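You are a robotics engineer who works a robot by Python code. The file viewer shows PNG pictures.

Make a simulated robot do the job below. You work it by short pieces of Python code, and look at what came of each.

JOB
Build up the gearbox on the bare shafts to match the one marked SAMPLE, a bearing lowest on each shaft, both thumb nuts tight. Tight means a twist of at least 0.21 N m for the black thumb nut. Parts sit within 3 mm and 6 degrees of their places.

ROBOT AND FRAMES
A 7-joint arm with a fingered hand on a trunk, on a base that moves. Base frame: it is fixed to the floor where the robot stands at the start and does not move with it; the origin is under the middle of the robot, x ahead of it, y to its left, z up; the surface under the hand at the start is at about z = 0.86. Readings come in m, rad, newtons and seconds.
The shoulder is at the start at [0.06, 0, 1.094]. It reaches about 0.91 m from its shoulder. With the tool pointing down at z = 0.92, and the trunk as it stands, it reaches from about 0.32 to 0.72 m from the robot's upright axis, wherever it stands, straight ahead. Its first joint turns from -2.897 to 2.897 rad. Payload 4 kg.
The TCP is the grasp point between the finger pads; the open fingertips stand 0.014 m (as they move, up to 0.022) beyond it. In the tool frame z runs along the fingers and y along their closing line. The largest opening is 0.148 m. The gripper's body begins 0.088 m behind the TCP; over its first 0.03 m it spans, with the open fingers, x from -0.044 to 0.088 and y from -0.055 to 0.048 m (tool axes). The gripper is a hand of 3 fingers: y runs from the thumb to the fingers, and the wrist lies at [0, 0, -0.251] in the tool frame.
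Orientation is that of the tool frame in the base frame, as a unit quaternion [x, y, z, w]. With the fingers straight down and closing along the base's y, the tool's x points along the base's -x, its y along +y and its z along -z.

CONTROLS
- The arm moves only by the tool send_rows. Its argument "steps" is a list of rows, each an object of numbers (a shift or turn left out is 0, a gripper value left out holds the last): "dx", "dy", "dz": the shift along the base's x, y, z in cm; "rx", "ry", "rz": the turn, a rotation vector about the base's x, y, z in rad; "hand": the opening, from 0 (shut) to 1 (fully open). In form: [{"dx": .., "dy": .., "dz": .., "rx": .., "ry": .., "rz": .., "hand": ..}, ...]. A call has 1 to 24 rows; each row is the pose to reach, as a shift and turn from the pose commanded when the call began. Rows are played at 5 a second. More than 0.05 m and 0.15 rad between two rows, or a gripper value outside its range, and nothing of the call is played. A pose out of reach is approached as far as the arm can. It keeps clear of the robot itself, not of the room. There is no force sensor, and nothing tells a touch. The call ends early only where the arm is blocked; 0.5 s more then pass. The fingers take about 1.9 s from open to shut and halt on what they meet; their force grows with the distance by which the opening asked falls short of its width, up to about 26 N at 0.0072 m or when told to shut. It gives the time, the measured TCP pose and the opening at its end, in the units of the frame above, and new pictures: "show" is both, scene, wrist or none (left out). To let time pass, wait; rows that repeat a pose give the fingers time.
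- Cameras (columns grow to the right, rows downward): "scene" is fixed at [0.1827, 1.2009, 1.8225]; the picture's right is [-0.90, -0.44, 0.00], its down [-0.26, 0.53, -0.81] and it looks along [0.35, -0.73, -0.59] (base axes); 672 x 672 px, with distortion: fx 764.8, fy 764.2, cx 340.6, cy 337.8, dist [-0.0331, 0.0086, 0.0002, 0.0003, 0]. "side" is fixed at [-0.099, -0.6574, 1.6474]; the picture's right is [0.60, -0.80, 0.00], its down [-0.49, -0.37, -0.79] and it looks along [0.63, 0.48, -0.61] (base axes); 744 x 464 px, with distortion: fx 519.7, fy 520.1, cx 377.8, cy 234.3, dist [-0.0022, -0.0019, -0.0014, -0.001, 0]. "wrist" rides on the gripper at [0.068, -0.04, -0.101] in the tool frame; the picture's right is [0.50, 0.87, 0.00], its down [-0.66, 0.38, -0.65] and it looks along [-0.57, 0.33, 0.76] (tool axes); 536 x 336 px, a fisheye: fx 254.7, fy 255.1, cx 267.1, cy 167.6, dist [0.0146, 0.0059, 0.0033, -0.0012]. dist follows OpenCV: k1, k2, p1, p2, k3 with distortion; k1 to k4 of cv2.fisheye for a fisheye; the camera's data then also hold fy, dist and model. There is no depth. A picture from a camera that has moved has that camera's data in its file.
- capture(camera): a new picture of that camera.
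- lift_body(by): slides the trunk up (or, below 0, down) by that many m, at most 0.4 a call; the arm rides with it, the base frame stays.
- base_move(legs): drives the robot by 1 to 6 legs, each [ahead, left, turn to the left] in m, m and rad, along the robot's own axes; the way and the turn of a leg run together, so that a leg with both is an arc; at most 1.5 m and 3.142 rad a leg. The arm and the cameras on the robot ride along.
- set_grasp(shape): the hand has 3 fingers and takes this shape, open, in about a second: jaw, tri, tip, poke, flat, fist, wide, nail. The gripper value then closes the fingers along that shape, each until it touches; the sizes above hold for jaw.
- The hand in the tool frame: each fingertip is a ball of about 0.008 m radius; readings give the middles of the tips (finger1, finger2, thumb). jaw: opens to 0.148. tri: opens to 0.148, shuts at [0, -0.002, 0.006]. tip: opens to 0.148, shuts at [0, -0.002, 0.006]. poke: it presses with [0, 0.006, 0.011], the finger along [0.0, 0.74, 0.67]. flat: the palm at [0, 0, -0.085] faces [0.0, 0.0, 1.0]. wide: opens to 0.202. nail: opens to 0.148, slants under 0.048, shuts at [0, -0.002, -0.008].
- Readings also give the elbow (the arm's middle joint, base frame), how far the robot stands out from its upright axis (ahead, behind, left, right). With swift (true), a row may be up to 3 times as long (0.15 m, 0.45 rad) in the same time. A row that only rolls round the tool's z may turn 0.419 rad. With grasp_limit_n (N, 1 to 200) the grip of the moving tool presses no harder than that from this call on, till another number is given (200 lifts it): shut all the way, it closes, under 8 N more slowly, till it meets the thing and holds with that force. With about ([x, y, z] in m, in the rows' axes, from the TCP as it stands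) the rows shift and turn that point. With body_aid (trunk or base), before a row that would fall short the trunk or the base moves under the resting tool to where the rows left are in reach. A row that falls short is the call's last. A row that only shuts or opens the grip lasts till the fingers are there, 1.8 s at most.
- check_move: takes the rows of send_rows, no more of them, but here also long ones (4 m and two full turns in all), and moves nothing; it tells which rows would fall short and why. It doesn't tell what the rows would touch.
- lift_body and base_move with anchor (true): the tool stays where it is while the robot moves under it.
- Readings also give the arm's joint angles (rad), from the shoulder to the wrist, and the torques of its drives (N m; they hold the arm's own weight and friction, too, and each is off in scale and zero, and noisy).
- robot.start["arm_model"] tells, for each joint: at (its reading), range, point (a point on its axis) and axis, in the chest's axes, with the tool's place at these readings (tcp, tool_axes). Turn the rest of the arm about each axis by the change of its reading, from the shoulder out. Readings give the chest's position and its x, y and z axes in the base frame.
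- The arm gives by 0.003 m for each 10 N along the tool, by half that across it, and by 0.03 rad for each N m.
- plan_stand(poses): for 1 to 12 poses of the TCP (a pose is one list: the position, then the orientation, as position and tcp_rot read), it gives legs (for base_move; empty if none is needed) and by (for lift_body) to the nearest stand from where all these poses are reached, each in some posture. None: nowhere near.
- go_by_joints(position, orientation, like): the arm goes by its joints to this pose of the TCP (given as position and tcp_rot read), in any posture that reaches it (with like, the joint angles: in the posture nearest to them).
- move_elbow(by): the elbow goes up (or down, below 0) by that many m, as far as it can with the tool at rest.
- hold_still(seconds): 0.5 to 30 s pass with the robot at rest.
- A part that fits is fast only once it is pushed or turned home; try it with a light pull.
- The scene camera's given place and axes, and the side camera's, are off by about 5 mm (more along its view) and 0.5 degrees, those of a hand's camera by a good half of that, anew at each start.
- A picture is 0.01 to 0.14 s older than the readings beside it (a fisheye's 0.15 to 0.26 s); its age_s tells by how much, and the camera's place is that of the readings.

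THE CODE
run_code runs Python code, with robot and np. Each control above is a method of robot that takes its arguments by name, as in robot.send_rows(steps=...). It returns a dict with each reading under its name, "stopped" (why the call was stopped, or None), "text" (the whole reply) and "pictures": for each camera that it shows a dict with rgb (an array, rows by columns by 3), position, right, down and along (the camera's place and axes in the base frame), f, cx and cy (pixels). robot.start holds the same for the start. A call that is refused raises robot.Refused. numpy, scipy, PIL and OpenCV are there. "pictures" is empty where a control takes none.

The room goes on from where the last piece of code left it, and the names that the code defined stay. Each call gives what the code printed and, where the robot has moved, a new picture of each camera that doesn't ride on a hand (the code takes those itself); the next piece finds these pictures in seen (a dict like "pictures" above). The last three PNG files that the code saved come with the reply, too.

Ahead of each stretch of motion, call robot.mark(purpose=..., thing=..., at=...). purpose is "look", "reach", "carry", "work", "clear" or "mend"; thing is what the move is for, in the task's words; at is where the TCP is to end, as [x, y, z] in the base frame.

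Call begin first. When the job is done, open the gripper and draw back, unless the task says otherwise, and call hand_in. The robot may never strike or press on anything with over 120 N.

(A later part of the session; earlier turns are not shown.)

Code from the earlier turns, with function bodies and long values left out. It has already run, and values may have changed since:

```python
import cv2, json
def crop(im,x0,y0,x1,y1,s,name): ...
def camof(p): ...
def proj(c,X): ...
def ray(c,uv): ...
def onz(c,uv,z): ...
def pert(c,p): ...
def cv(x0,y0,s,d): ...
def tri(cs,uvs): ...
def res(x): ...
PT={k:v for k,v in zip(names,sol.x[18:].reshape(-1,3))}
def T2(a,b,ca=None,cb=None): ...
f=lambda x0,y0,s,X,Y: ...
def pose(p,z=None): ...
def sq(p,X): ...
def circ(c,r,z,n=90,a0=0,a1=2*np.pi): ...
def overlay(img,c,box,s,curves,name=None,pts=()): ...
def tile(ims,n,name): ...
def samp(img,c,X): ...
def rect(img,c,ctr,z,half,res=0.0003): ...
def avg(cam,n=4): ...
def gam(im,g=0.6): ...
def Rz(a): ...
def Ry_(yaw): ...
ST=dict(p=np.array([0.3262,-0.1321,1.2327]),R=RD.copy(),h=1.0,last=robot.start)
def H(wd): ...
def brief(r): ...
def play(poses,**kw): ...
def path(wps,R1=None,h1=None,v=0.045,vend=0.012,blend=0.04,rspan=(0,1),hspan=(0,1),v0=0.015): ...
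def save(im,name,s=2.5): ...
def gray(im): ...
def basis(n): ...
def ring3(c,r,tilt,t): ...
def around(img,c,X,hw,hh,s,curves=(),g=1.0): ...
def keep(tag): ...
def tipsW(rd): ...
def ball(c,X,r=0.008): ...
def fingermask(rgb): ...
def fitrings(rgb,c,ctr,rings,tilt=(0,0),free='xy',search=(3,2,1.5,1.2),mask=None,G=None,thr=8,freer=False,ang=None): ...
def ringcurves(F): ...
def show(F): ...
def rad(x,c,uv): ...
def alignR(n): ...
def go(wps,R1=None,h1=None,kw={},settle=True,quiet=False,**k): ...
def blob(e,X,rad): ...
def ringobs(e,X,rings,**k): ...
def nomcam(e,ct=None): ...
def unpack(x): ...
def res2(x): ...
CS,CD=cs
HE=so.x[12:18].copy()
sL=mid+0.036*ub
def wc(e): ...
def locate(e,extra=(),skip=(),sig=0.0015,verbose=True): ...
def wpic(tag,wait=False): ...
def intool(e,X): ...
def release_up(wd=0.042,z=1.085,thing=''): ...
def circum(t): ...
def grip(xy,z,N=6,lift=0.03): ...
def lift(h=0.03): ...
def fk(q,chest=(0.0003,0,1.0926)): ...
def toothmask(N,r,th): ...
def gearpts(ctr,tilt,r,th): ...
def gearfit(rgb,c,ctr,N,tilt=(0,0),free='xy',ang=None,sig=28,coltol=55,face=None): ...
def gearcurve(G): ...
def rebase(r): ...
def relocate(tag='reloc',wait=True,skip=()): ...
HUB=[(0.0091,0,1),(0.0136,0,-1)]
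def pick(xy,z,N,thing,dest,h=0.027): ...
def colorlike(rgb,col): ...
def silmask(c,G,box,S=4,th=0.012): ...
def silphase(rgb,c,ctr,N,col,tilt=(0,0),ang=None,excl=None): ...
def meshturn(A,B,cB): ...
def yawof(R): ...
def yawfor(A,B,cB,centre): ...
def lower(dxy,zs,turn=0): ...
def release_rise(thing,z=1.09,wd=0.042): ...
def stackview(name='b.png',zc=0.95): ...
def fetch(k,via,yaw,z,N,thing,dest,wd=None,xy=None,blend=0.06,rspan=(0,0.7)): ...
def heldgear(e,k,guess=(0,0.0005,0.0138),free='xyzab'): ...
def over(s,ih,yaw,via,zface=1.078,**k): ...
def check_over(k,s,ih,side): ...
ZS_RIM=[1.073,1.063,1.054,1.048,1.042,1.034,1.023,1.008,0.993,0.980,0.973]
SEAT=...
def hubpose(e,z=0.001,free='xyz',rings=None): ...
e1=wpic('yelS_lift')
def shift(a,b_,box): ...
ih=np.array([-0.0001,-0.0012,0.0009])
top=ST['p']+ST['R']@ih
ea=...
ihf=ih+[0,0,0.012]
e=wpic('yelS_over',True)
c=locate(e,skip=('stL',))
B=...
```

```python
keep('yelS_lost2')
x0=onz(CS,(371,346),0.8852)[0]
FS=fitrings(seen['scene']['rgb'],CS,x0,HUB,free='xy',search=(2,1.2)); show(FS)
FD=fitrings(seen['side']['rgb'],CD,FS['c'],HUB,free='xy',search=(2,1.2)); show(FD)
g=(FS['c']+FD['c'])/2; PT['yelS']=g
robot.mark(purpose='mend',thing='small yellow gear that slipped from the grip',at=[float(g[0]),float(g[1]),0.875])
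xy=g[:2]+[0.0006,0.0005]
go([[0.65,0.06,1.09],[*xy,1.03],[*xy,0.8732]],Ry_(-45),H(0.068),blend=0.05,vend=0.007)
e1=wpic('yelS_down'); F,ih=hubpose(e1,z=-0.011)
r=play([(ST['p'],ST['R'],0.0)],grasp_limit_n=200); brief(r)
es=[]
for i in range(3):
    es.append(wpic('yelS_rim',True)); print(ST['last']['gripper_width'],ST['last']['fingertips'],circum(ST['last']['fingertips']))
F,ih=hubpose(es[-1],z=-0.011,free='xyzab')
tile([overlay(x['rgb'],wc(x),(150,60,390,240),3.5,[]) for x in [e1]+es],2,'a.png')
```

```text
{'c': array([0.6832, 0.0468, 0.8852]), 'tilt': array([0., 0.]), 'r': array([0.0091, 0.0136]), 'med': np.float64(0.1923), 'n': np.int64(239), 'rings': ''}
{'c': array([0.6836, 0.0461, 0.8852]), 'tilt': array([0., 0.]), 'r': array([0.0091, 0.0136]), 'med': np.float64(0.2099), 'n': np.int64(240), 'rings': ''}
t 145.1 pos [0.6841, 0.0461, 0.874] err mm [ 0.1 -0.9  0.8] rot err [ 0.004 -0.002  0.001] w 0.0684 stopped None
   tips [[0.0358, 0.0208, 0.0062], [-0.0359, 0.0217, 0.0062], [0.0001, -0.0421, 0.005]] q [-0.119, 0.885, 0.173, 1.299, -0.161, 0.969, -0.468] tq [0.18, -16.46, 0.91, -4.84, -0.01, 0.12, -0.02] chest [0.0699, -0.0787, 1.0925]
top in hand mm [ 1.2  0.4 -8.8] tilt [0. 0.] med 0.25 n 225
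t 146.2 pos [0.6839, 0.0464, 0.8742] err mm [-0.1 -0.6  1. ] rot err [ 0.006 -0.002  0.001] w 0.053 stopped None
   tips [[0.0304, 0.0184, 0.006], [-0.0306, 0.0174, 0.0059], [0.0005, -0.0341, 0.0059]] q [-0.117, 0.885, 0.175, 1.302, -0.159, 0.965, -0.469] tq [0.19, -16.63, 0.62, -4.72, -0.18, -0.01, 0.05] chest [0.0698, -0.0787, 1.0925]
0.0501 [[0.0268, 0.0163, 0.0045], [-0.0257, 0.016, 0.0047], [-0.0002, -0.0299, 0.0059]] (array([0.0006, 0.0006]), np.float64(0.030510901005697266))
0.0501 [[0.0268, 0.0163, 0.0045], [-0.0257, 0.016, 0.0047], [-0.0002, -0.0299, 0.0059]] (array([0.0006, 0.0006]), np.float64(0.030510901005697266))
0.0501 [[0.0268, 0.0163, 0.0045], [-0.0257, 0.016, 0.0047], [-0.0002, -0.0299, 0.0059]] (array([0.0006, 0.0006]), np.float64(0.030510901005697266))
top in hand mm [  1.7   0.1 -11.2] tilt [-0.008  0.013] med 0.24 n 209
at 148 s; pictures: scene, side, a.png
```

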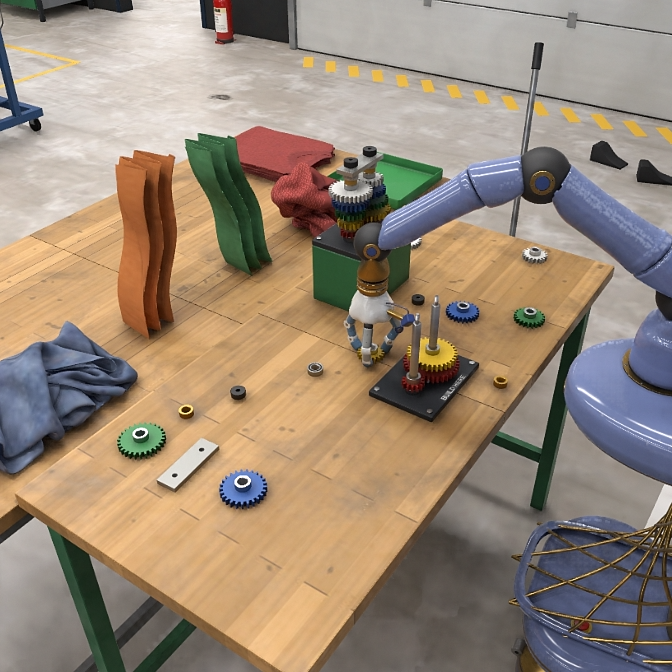

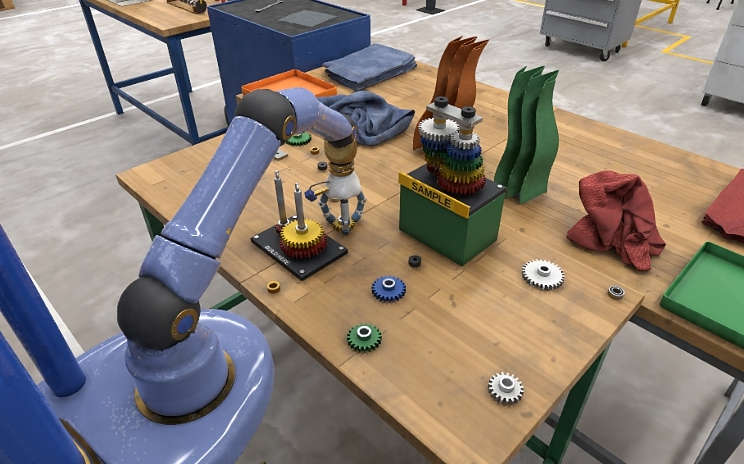

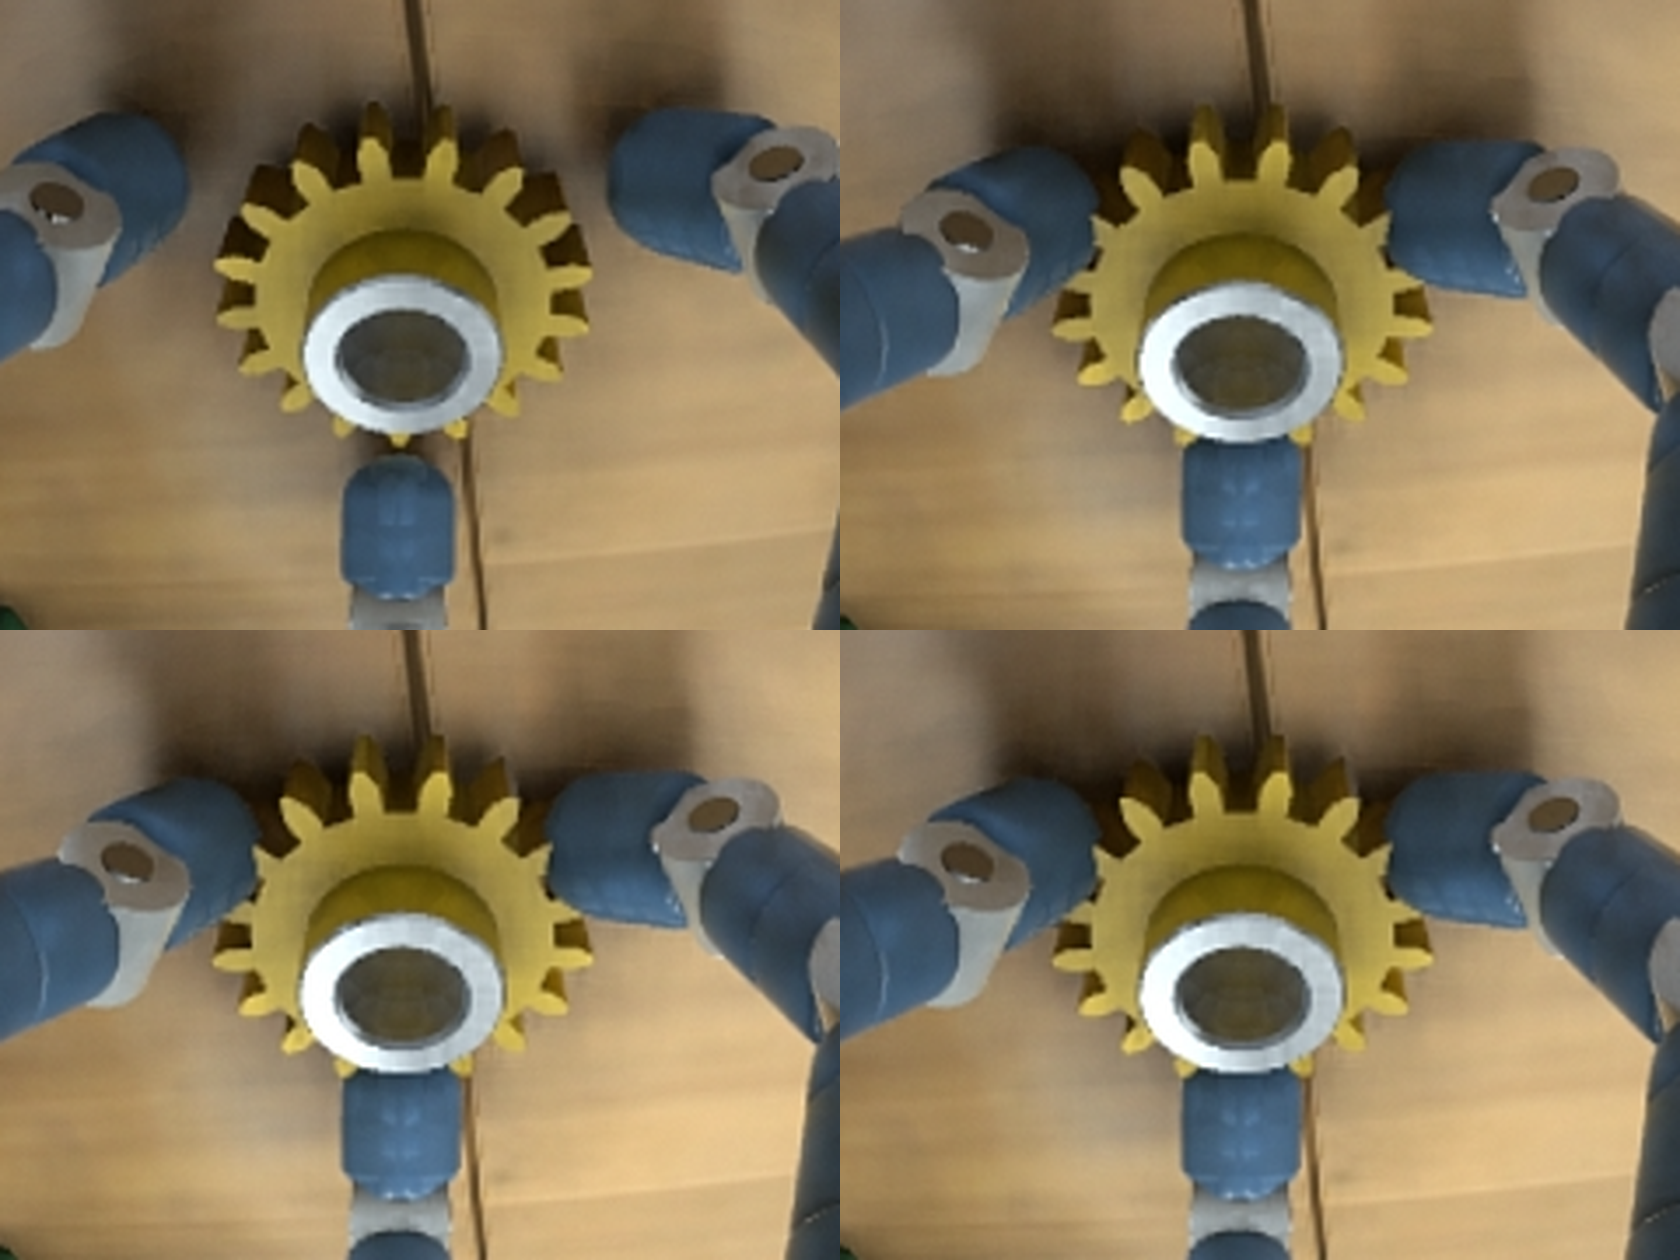

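```python
robot.mark(purpose='carry',thing='small yellow gear onto the left shaft',at=[float(sL[0]),float(sL[1]),0.973])
p=ST['p'].copy()
r=play([(p+[0,0,x],ST['R'],None) for x in (0.002,0.005,0.011,0.021,0.035,0.05,0.06)]); brief(r); print(circum(r['fingertips']))
e=wpic('yelS_lift'); F,ih=hubpose(e,z=-0.011,free='xyzab')
print('hub',shift(es[-1]['rgb'],e['rgb'],(240,140,290,180)))
G,ihf=heldgear(e,'yelS',ih+[0,0,0.012],free='xyz')
tile([overlay(x['rgb'],wc(x),(150,60,390,240),3.5,cu) for x,cu in ((es[-1],[]),(e,[gearcurve(G)]))],2,'a.png')
```

```text
t 149.6 pos [0.6836, 0.0469, 0.9346] err mm [-0.4 -0.1  1.4] rot err [ 0.004 -0.002  0.001] w 0.0489 stopped None
   tips [[0.0285, 0.0167, 0.0044], [-0.0246, 0.0133, 0.0044], [0.0001, -0.0282, 0.0039]] q [-0.113, 0.796, 0.185, 1.269, -0.147, 1.087, -0.476] tq [-0.49, -18.39, 0.84, -7.21, -0.09, 0.08, 0.06] chest [0.0702, -0.0788, 1.0924]
(array([0.0028, 0.0015]), np.float64(0.029839083919571647))
top in hand mm [  2.3   1.4 -11.5] tilt [-0.013  0.032] med 0.23 n 202
hub [3.104 0.312]
{'c': array([0.6835, 0.0496, 0.9324]), 'tilt': array([0., 0.]), 'ph': np.float64(0.1428), 'N': np.int64(17), 'score': np.float64(0.6753), 'frac': np.float64(0.6814)}
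inhand [0.0022 0.0015 0.0008]
at 150 s; pictures: scene, side, a.png
```

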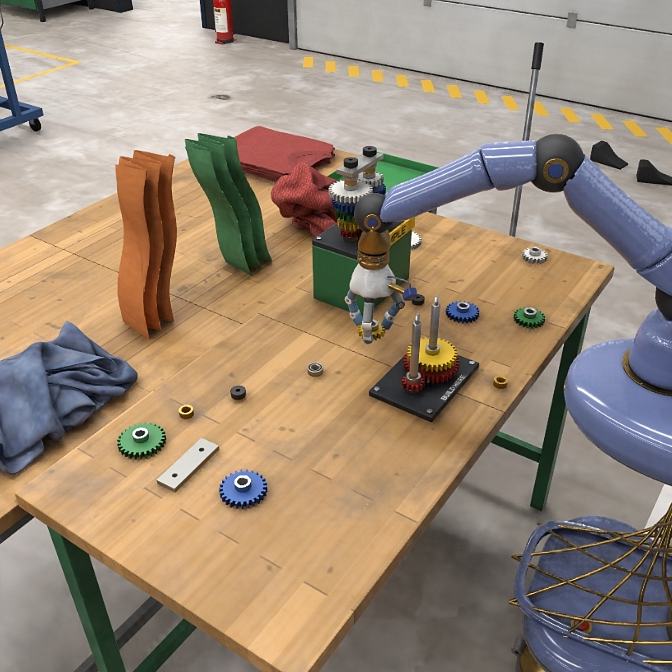

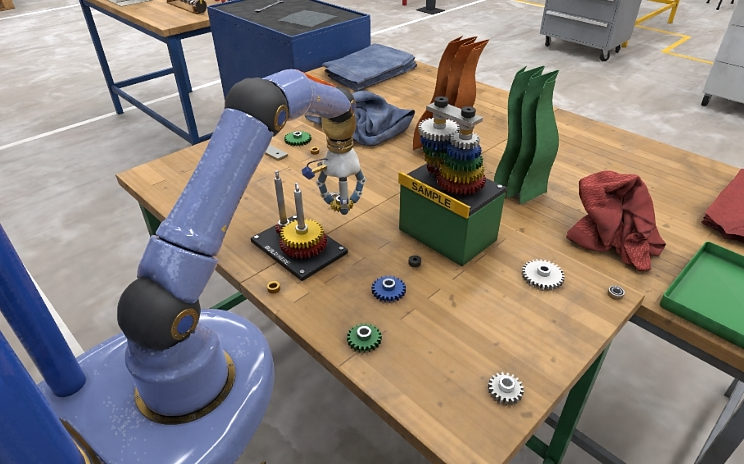

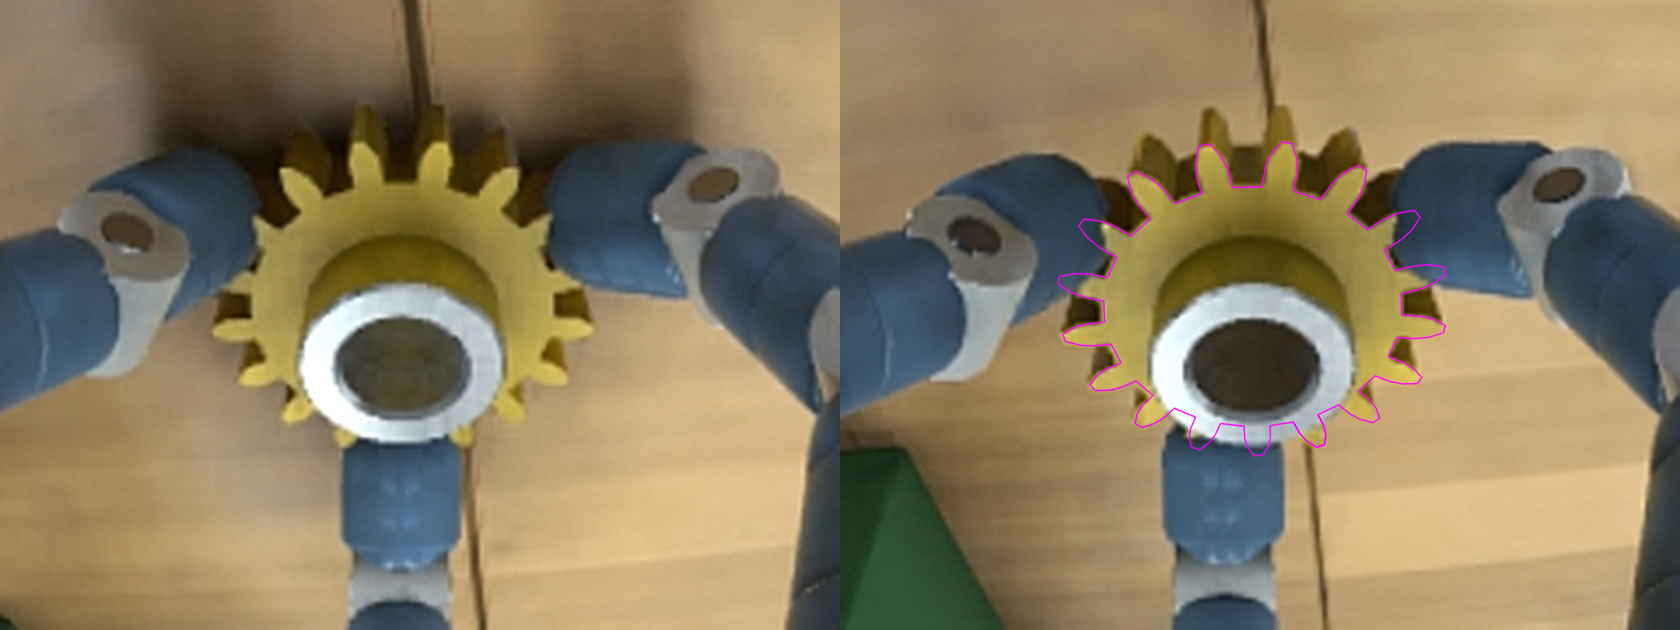

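```python
yaw=yawfor(SEAT,G,sL,-58); print(yaw)
p=ST['p'].copy()
r=play([(p+[0,0,x],ST['R'],None) for x in (0.008,0.022,0.042,0.062,0.075)]); brief(r); print(circum(r['fingertips']))
e=wpic('yelS_mid')
if r['gripper_width']>0.04:
    F,ih=hubpose(e,z=-0.011,free='xyzab'); G,ihf=heldgear(e,'yelS',ih+[0,0,0.012],free='xyz')
overlay(e['rgb'],wc(e),(150,60,390,240),3.5,[gearcurve(G)],'a.png')
```

```text
-65.24953633402913
t 151.0 pos [0.6843, 0.0464, 1.0091] err mm [ 0.3 -0.6  0.9] rot err [ 0.002 -0.001  0.001] w 0.0485 stopped None
   tips [[0.0297, 0.0161, 0.0054], [-0.0238, 0.0137, 0.0039], [-0.0009, -0.0288, 0.0039]] q [-0.113, 0.724, 0.194, 1.161, -0.133, 1.265, -0.489] tq [-0.18, -17.91, 0.95, -7.59, -0.03, 0.04, 0.03] chest [0.0701, -0.0787, 1.0924]
(array([0.0036, 0.001 ]), np.float64(0.030162669814894297))
top in hand mm [ 10.3  -5.8 -24. ] tilt [ 0.138 -0.101] med 0.4 n 80
{'c': array([0.6799, 0.0484, 1.0055]), 'tilt': array([0., 0.]), 'ph': np.float64(0.0314), 'N': np.int64(17), 'score': np.float64(0.5696), 'frac': np.float64(0.3554)}
inhand [ 0.0039 -0.0019  0.0027]
at 151 s; pictures: scene, side, a.png
```

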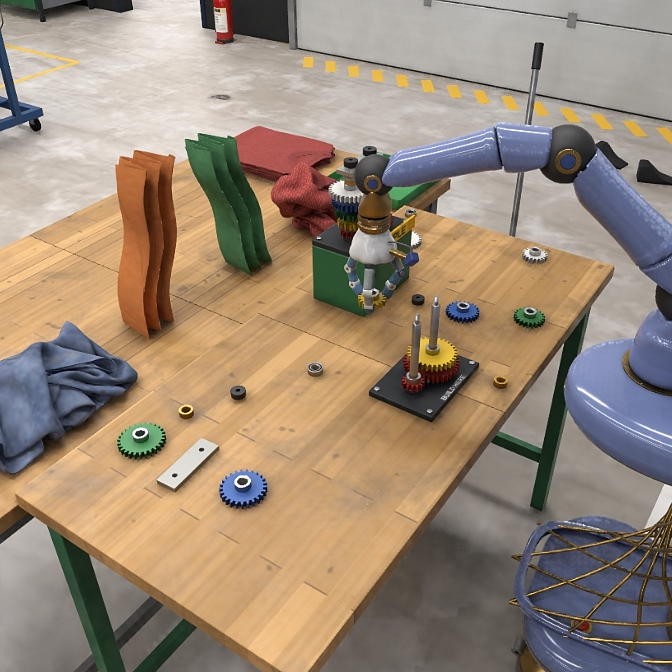

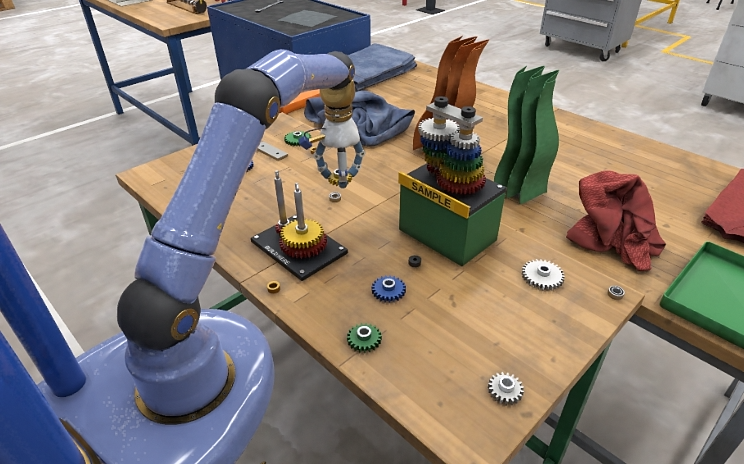

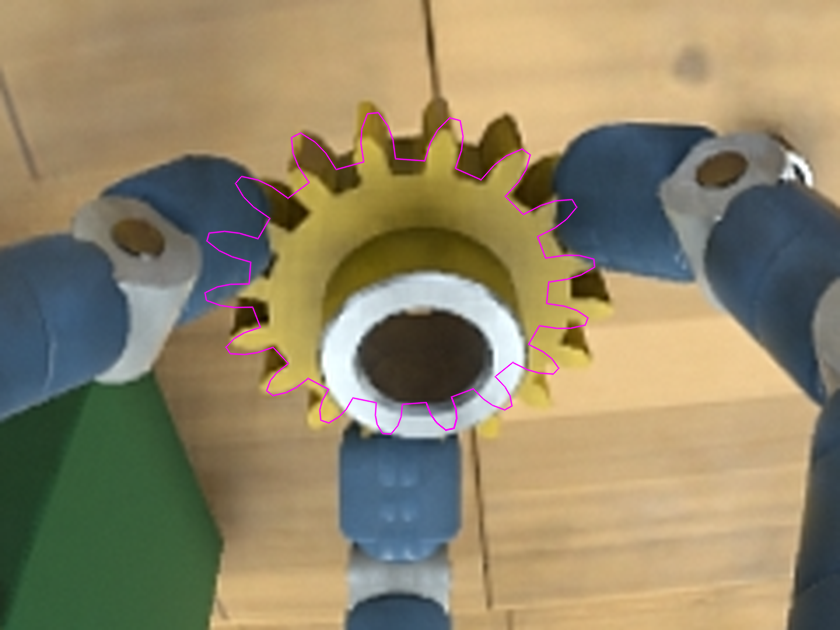

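```python
def hubpose(e,z=0.001,free='xyz',rings=None,xy=None):
    c=wc(e); xy=circum(e['rd']['fingertips'])[0] if xy is None else xy; best=None
    for d in ((0,0),(0.0015,0),(-0.0015,0),(0,0.0015),(0,-0.0015)):
        try:
            F=fitrings(e['rgb'],c,e['cp']+(c['t']-pert(nomcam(e),HE)['t'])+e['cR']@np.r_[xy+np.array(d),z],rings or HUB,free='xy',mask=fingermask(e['rgb']),search=(3,2))
        except Exception: continue
        if best is None or F['n']/(F['med']+.1)>best['n']/(best['med']+.1): best=F
    F=fitrings(e['rgb'],c,best['c'],rings or HUB,free=free,mask=fingermask(e['rgb']),search=(1.5,1.2)); ih=intool(e,F['c'])
    print('top in hand mm',(ih*1000).round(1),'tilt',F['tilt'].round(3),'med',round(F['med'],2),'n',F['n']); return F,ih
F,ih=hubpose(e,z=-0.011,free='xyzab'); G,ihf=heldgear(e,'yelS',ih+[0,0,0.012],free='xyzab')
overlay(e['rgb'],wc(e),(150,60,390,240),3.5,[gearcurve(G)]+ringcurves(F),'b.png')
print(yawfor(SEAT,G,sL,-58))
```

```text
top in hand mm [  4.2   2.  -11.3] tilt [-0.024  0.047] med 0.27 n 197
{'c': array([0.6824, 0.051 , 1.0075]), 'tilt': array([-0.0258,  0.0453]), 'ph': np.float64(0.1893), 'N': np.int64(17), 'score': np.float64(0.7363), 'frac': np.float64(0.6446)}
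inhand [0.0039 0.0017 0.0007]
-67.9112288011772
at 151 s; pictures: b.png
```

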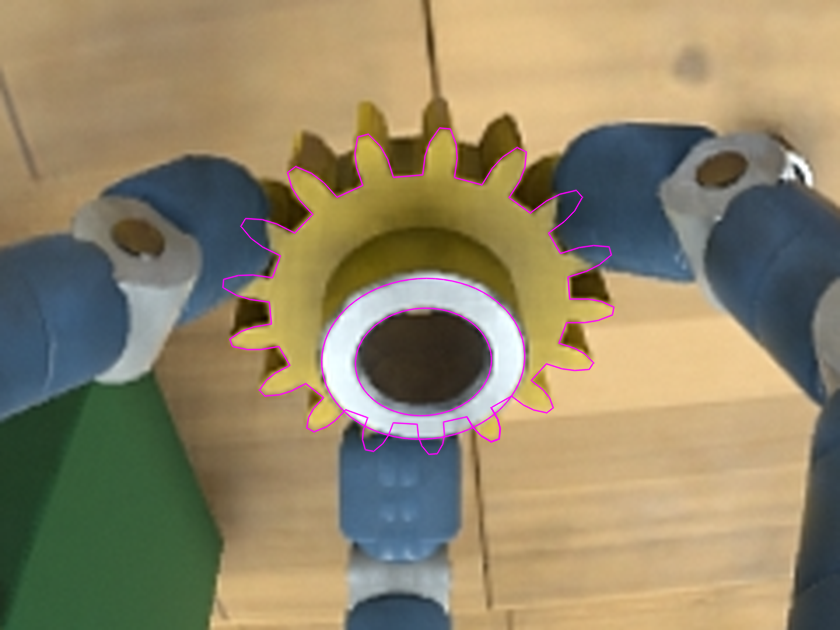

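```python
over(sL,ihf,-67.9,[[0.675,0.055,1.092]],v=0.035,v0=0.012,vend=0.011,zface=1.074,blend=0.04)
e=wpic('yelS_over',True); print(ST['last']['gripper_width'],ST['last']['fingertips']); c=locate(e,skip=('stL','shL'))
if ST['last']['gripper_width']>0.04:
    F,ih=hubpose(e,z=-0.011,free='xyzab'); G,ihf=heldgear(e,'yelS',ih+[0,0,0.012],free='xyzab'); print((G['c'][:2]-sL)*1000)
    A=gearfit(e['rgb'],c,SEAT['c'],31,free='xy'); show(A); print('turn',meshturn(A,G,sL),meshturn(SEAT,G,sL))
    overlay(e['rgb'],c,(110,0,370,200),5,[gearcurve(A),gearcurve(G)]+ringcurves(F),'a.png')
```

```text
t 153.3 pos [0.5591, 0.1238, 1.0751] err mm [0.5 0.3 1.1] rot err [ 0.003 -0.007  0.001] w 0.0482 stopped None
   tips [[0.0297, 0.0161, 0.0054], [-0.0238, 0.0137, 0.0039], [-0.0009, -0.0288, 0.0039]] q [-0.314, 0.37, 0.171, 1.532, -0.068, 1.237, 0.108] tq [0.56, -13.35, 0.56, -7.88, 0.07, 0.05, -0.01] chest [0.0701, -0.0786, 1.0924]
0.0473 [[0.0293, 0.0164, 0.0065], [-0.0246, 0.0149, 0.0033], [-0.0006, -0.0286, 0.005]]
loc dpos mm [-0.9 -1.9  0.3] drot [ 0.0024 -0.0075  0.0016] {'sNR': 0.5, 'sFL': 0.2, 'stR': 0.1, 'blueS': 1.9, 'brg3': 0.1, 'greenB': 0.7, 'greenS': 0.4, 'whiteS': 0.3}
top in hand mm [  4.3   2.6 -11.6] tilt [0.002 0.032] med 0.21 n 203
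{'c': array([0.5601, 0.1261, 1.0728]), 'tilt': array([-0.0237,  0.0339]), 'ph': np.float64(0.1647), 'N': np.int64(17), 'score': np.float64(0.6835), 'frac': np.float64(0.5294)}
inhand [0.0032 0.003  0.0018]
[ 1.3338 -0.7105]
{'c': array([0.5486, 0.0533, 0.921 ]), 'tilt': array([0., 0.]), 'ph': np.float64(0.1067), 'N': np.int64(31), 'score': np.float64(0.8992), 'frac': np.float64(0.6707)}
turn -0.005000206803313444 -0.005649118955298059
at 154 s; pictures: scene, side, a.png
```

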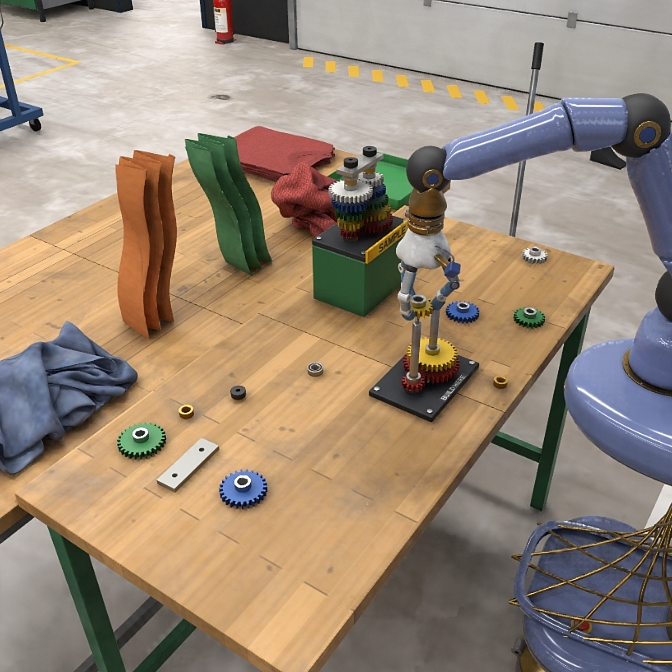

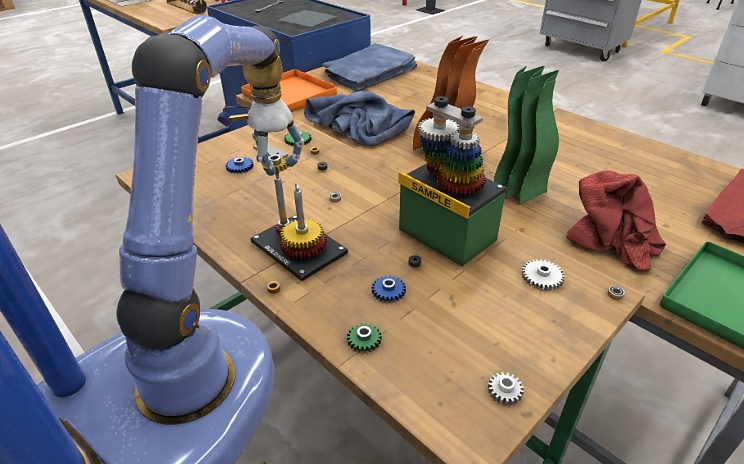

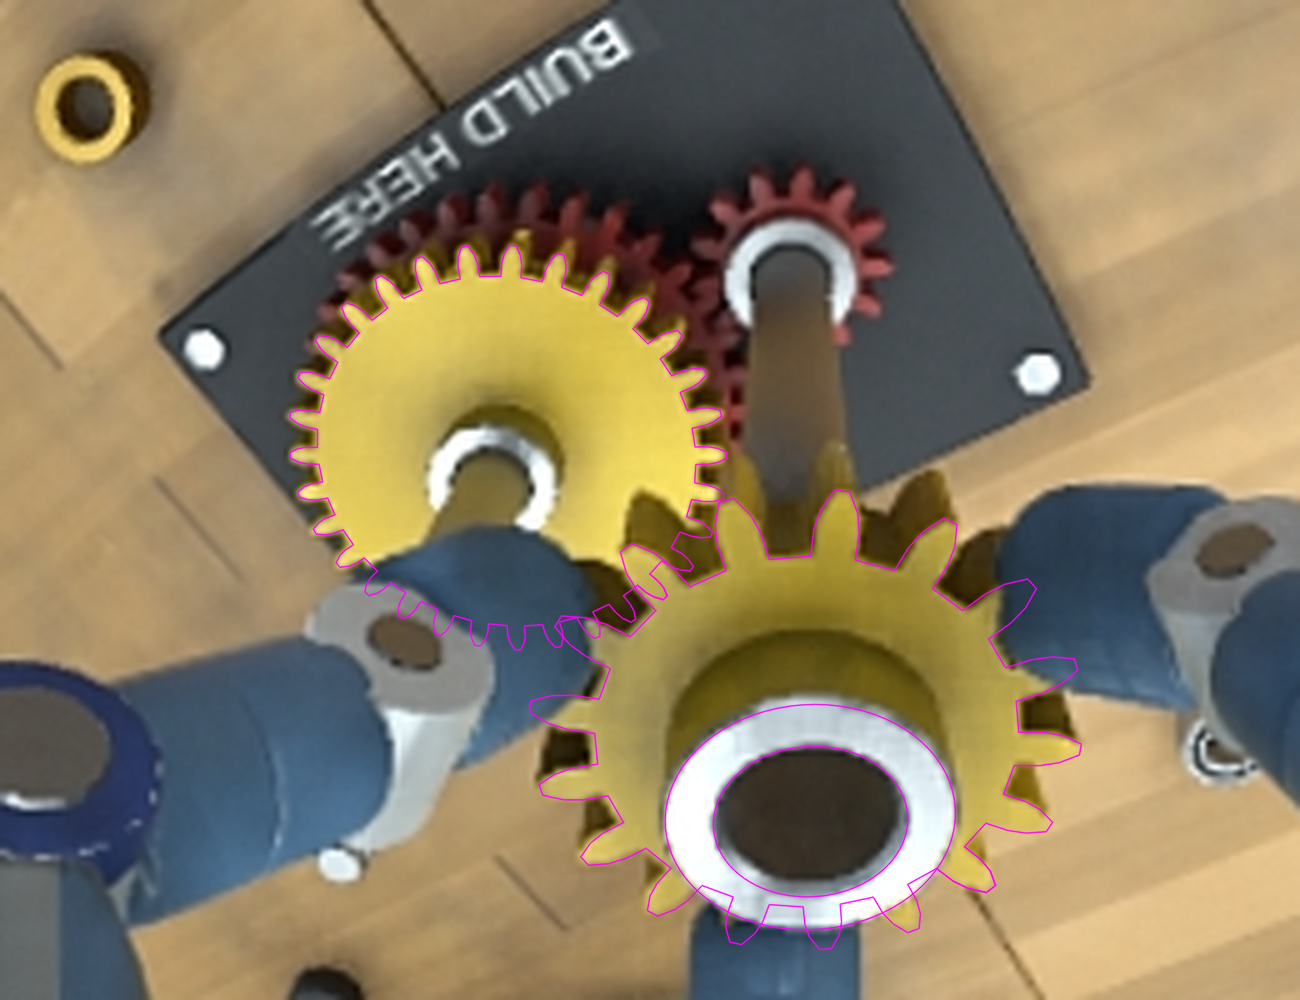

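```python
lower(np.array([-0.001,0.0005]),ZS_RIM[1:])
e=wpic('yelS_low',True); print(ST['last']['gripper_width'],ST['last']['fingertips']); c=locate(e,skip=('stL','shL','stR','shR'))
G,ihf=heldgear(e,'yelS',np.r_[circum(ST['last']['fingertips'])[0],0.0015],free='xyzab'); print((G['c'][:2]-sL)*1000)
A=gearfit(e['rgb'],c,SEAT['c'],31,free='xy',ang=(150,280)); show(A); print('turn',meshturn(A,G,sL),meshturn(SEAT,G,sL))
overlay(e['rgb'],c,(110,0,370,200),5,[gearcurve(A),gearcurve(G)],'a.png')
```

```text
t 156.3 pos [0.5577, 0.1245, 0.9735] err mm [0.1 0.5 0.5] rot err [ 0.003 -0.007  0.003] w 0.047 stopped None
   tips [[0.0285, 0.0168, 0.0055], [-0.0256, 0.0139, 0.0057], [-0.0006, -0.0268, 0.005]] q [-0.321, 0.473, 0.161, 1.703, -0.091, 0.965, 0.127] tq [-0.26, -15.62, 0.81, -6.9, 0.09, -0.23, 0.0] chest [0.0701, -0.0787, 1.0924]
0.0465 [[0.0285, 0.0168, 0.0055], [-0.0245, 0.0139, 0.0053], [-0.0006, -0.0268, 0.005]]
loc dpos mm [ 1.1 -2.4  0.8] drot [ 0.0046 -0.002   0.0001] {'sNR': 0.2, 'brg3': 0.1, 'greenS': 0.4, 'whiteS': 0.2}
{'c': array([0.5604, 0.1259, 0.9726]), 'tilt': array([-0.0003,  0.0006]), 'ph': np.float64(0.1429), 'N': np.int64(17), 'score': np.float64(0.7257), 'frac': np.float64(0.5098)}
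inhand [0.0029 0.0029 0.0011]
[ 1.6911 -0.8752]
{'c': array([0.5489, 0.0554, 0.921 ]), 'tilt': array([0., 0.]), 'ph': np.float64(0.0), 'N': np.int64(31), 'score': np.float64(0.0), 'frac': np.float64(0.0)}
turn -0.15866809637441498 0.01611177636223647
at 157 s; pictures: scene, side, a.png
```

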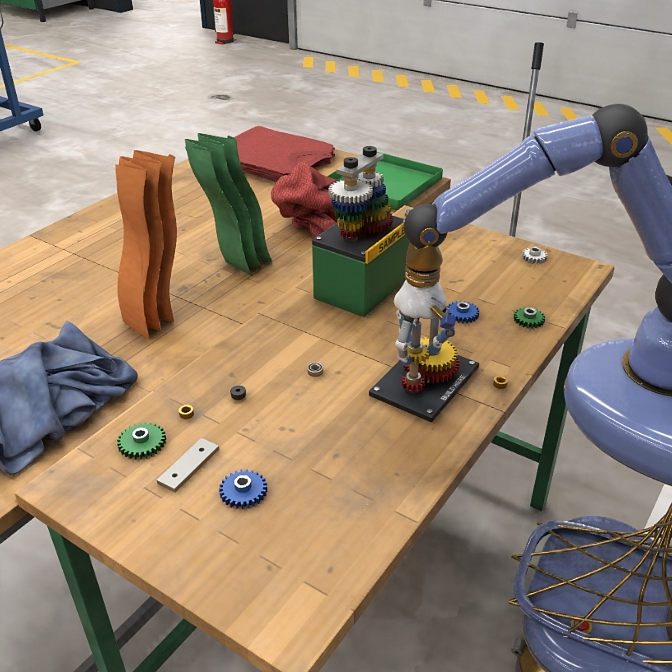

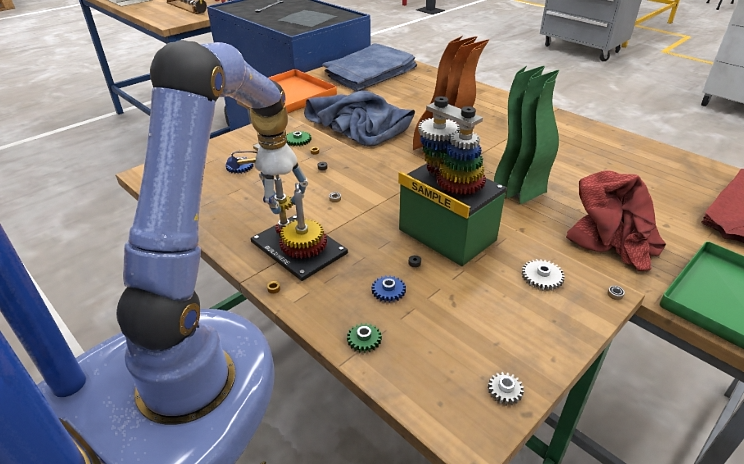

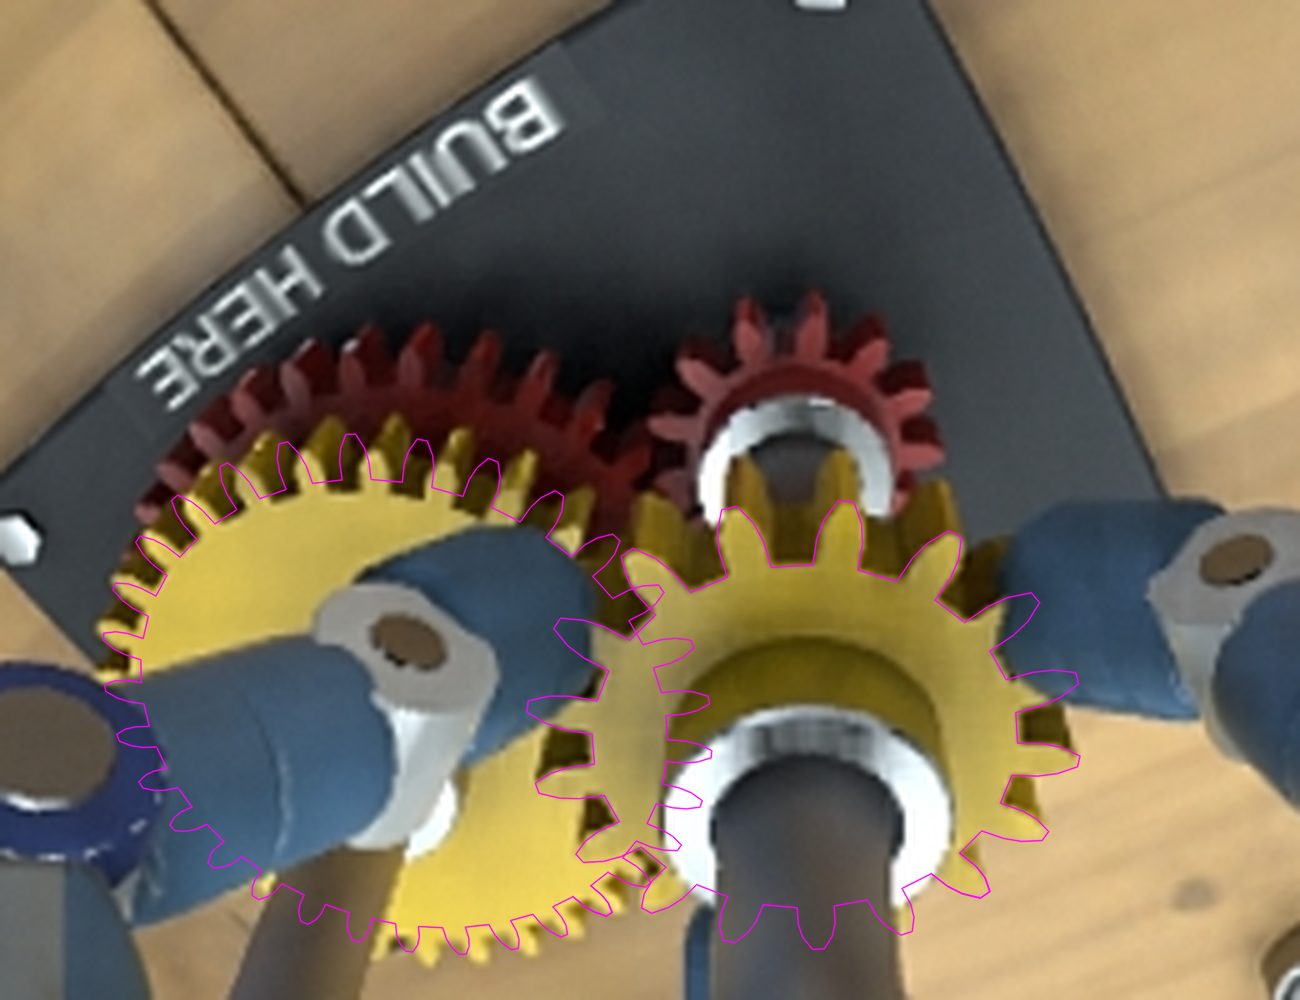

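```python
play([(ST['p'],Rz(0.016)@ST['R'],None)])
release_rise('small yellow gear',wd=0.068)
e=wpic('after_yelS'); c=locate(e,sig=0.003)
A=gearfit(e['rgb'],c,SEAT['c'],31,free='xyz'); show(A)
B=gearfit(e['rgb'],c,np.r_[sL,0.921],17,free='xyz'); show(B)
overlay(e['rgb'],c,(150,0,330,130),7,[gearcurve(A),gearcurve(B)],'a.png'); stackview()
```

```text
loc dpos mm [-0.9 -2.8 -0.7] drot [ 0.0026 -0.0102  0.0043] {'sFR': 2.0, 'sNR': 0.1, 'sFL': 0.2, 'shL': 0.1, 'shR': 0.4, 'stL': 0.0, 'stR': 0.2, 'blueB': 0.1, 'brg3': 0.2, 'greenB': 0.3, 'greenS': 0.0, 'whiteS': 0.1}
{'c': array([0.549 , 0.0534, 0.9195]), 'tilt': array([0., 0.]), 'ph': np.float64(0.1074), 'N': np.int64(31), 'score': np.float64(0.9011), 'frac': np.float64(0.8024)}
{'c': array([0.5597, 0.1256, 0.9185]), 'tilt': array([0., 0.]), 'ph': np.float64(0.1343), 'N': np.int64(17), 'score': np.float64(0.8972), 'frac': np.float64(0.8162)}
at 160 s; pictures: scene, side, a.png, b.png
```

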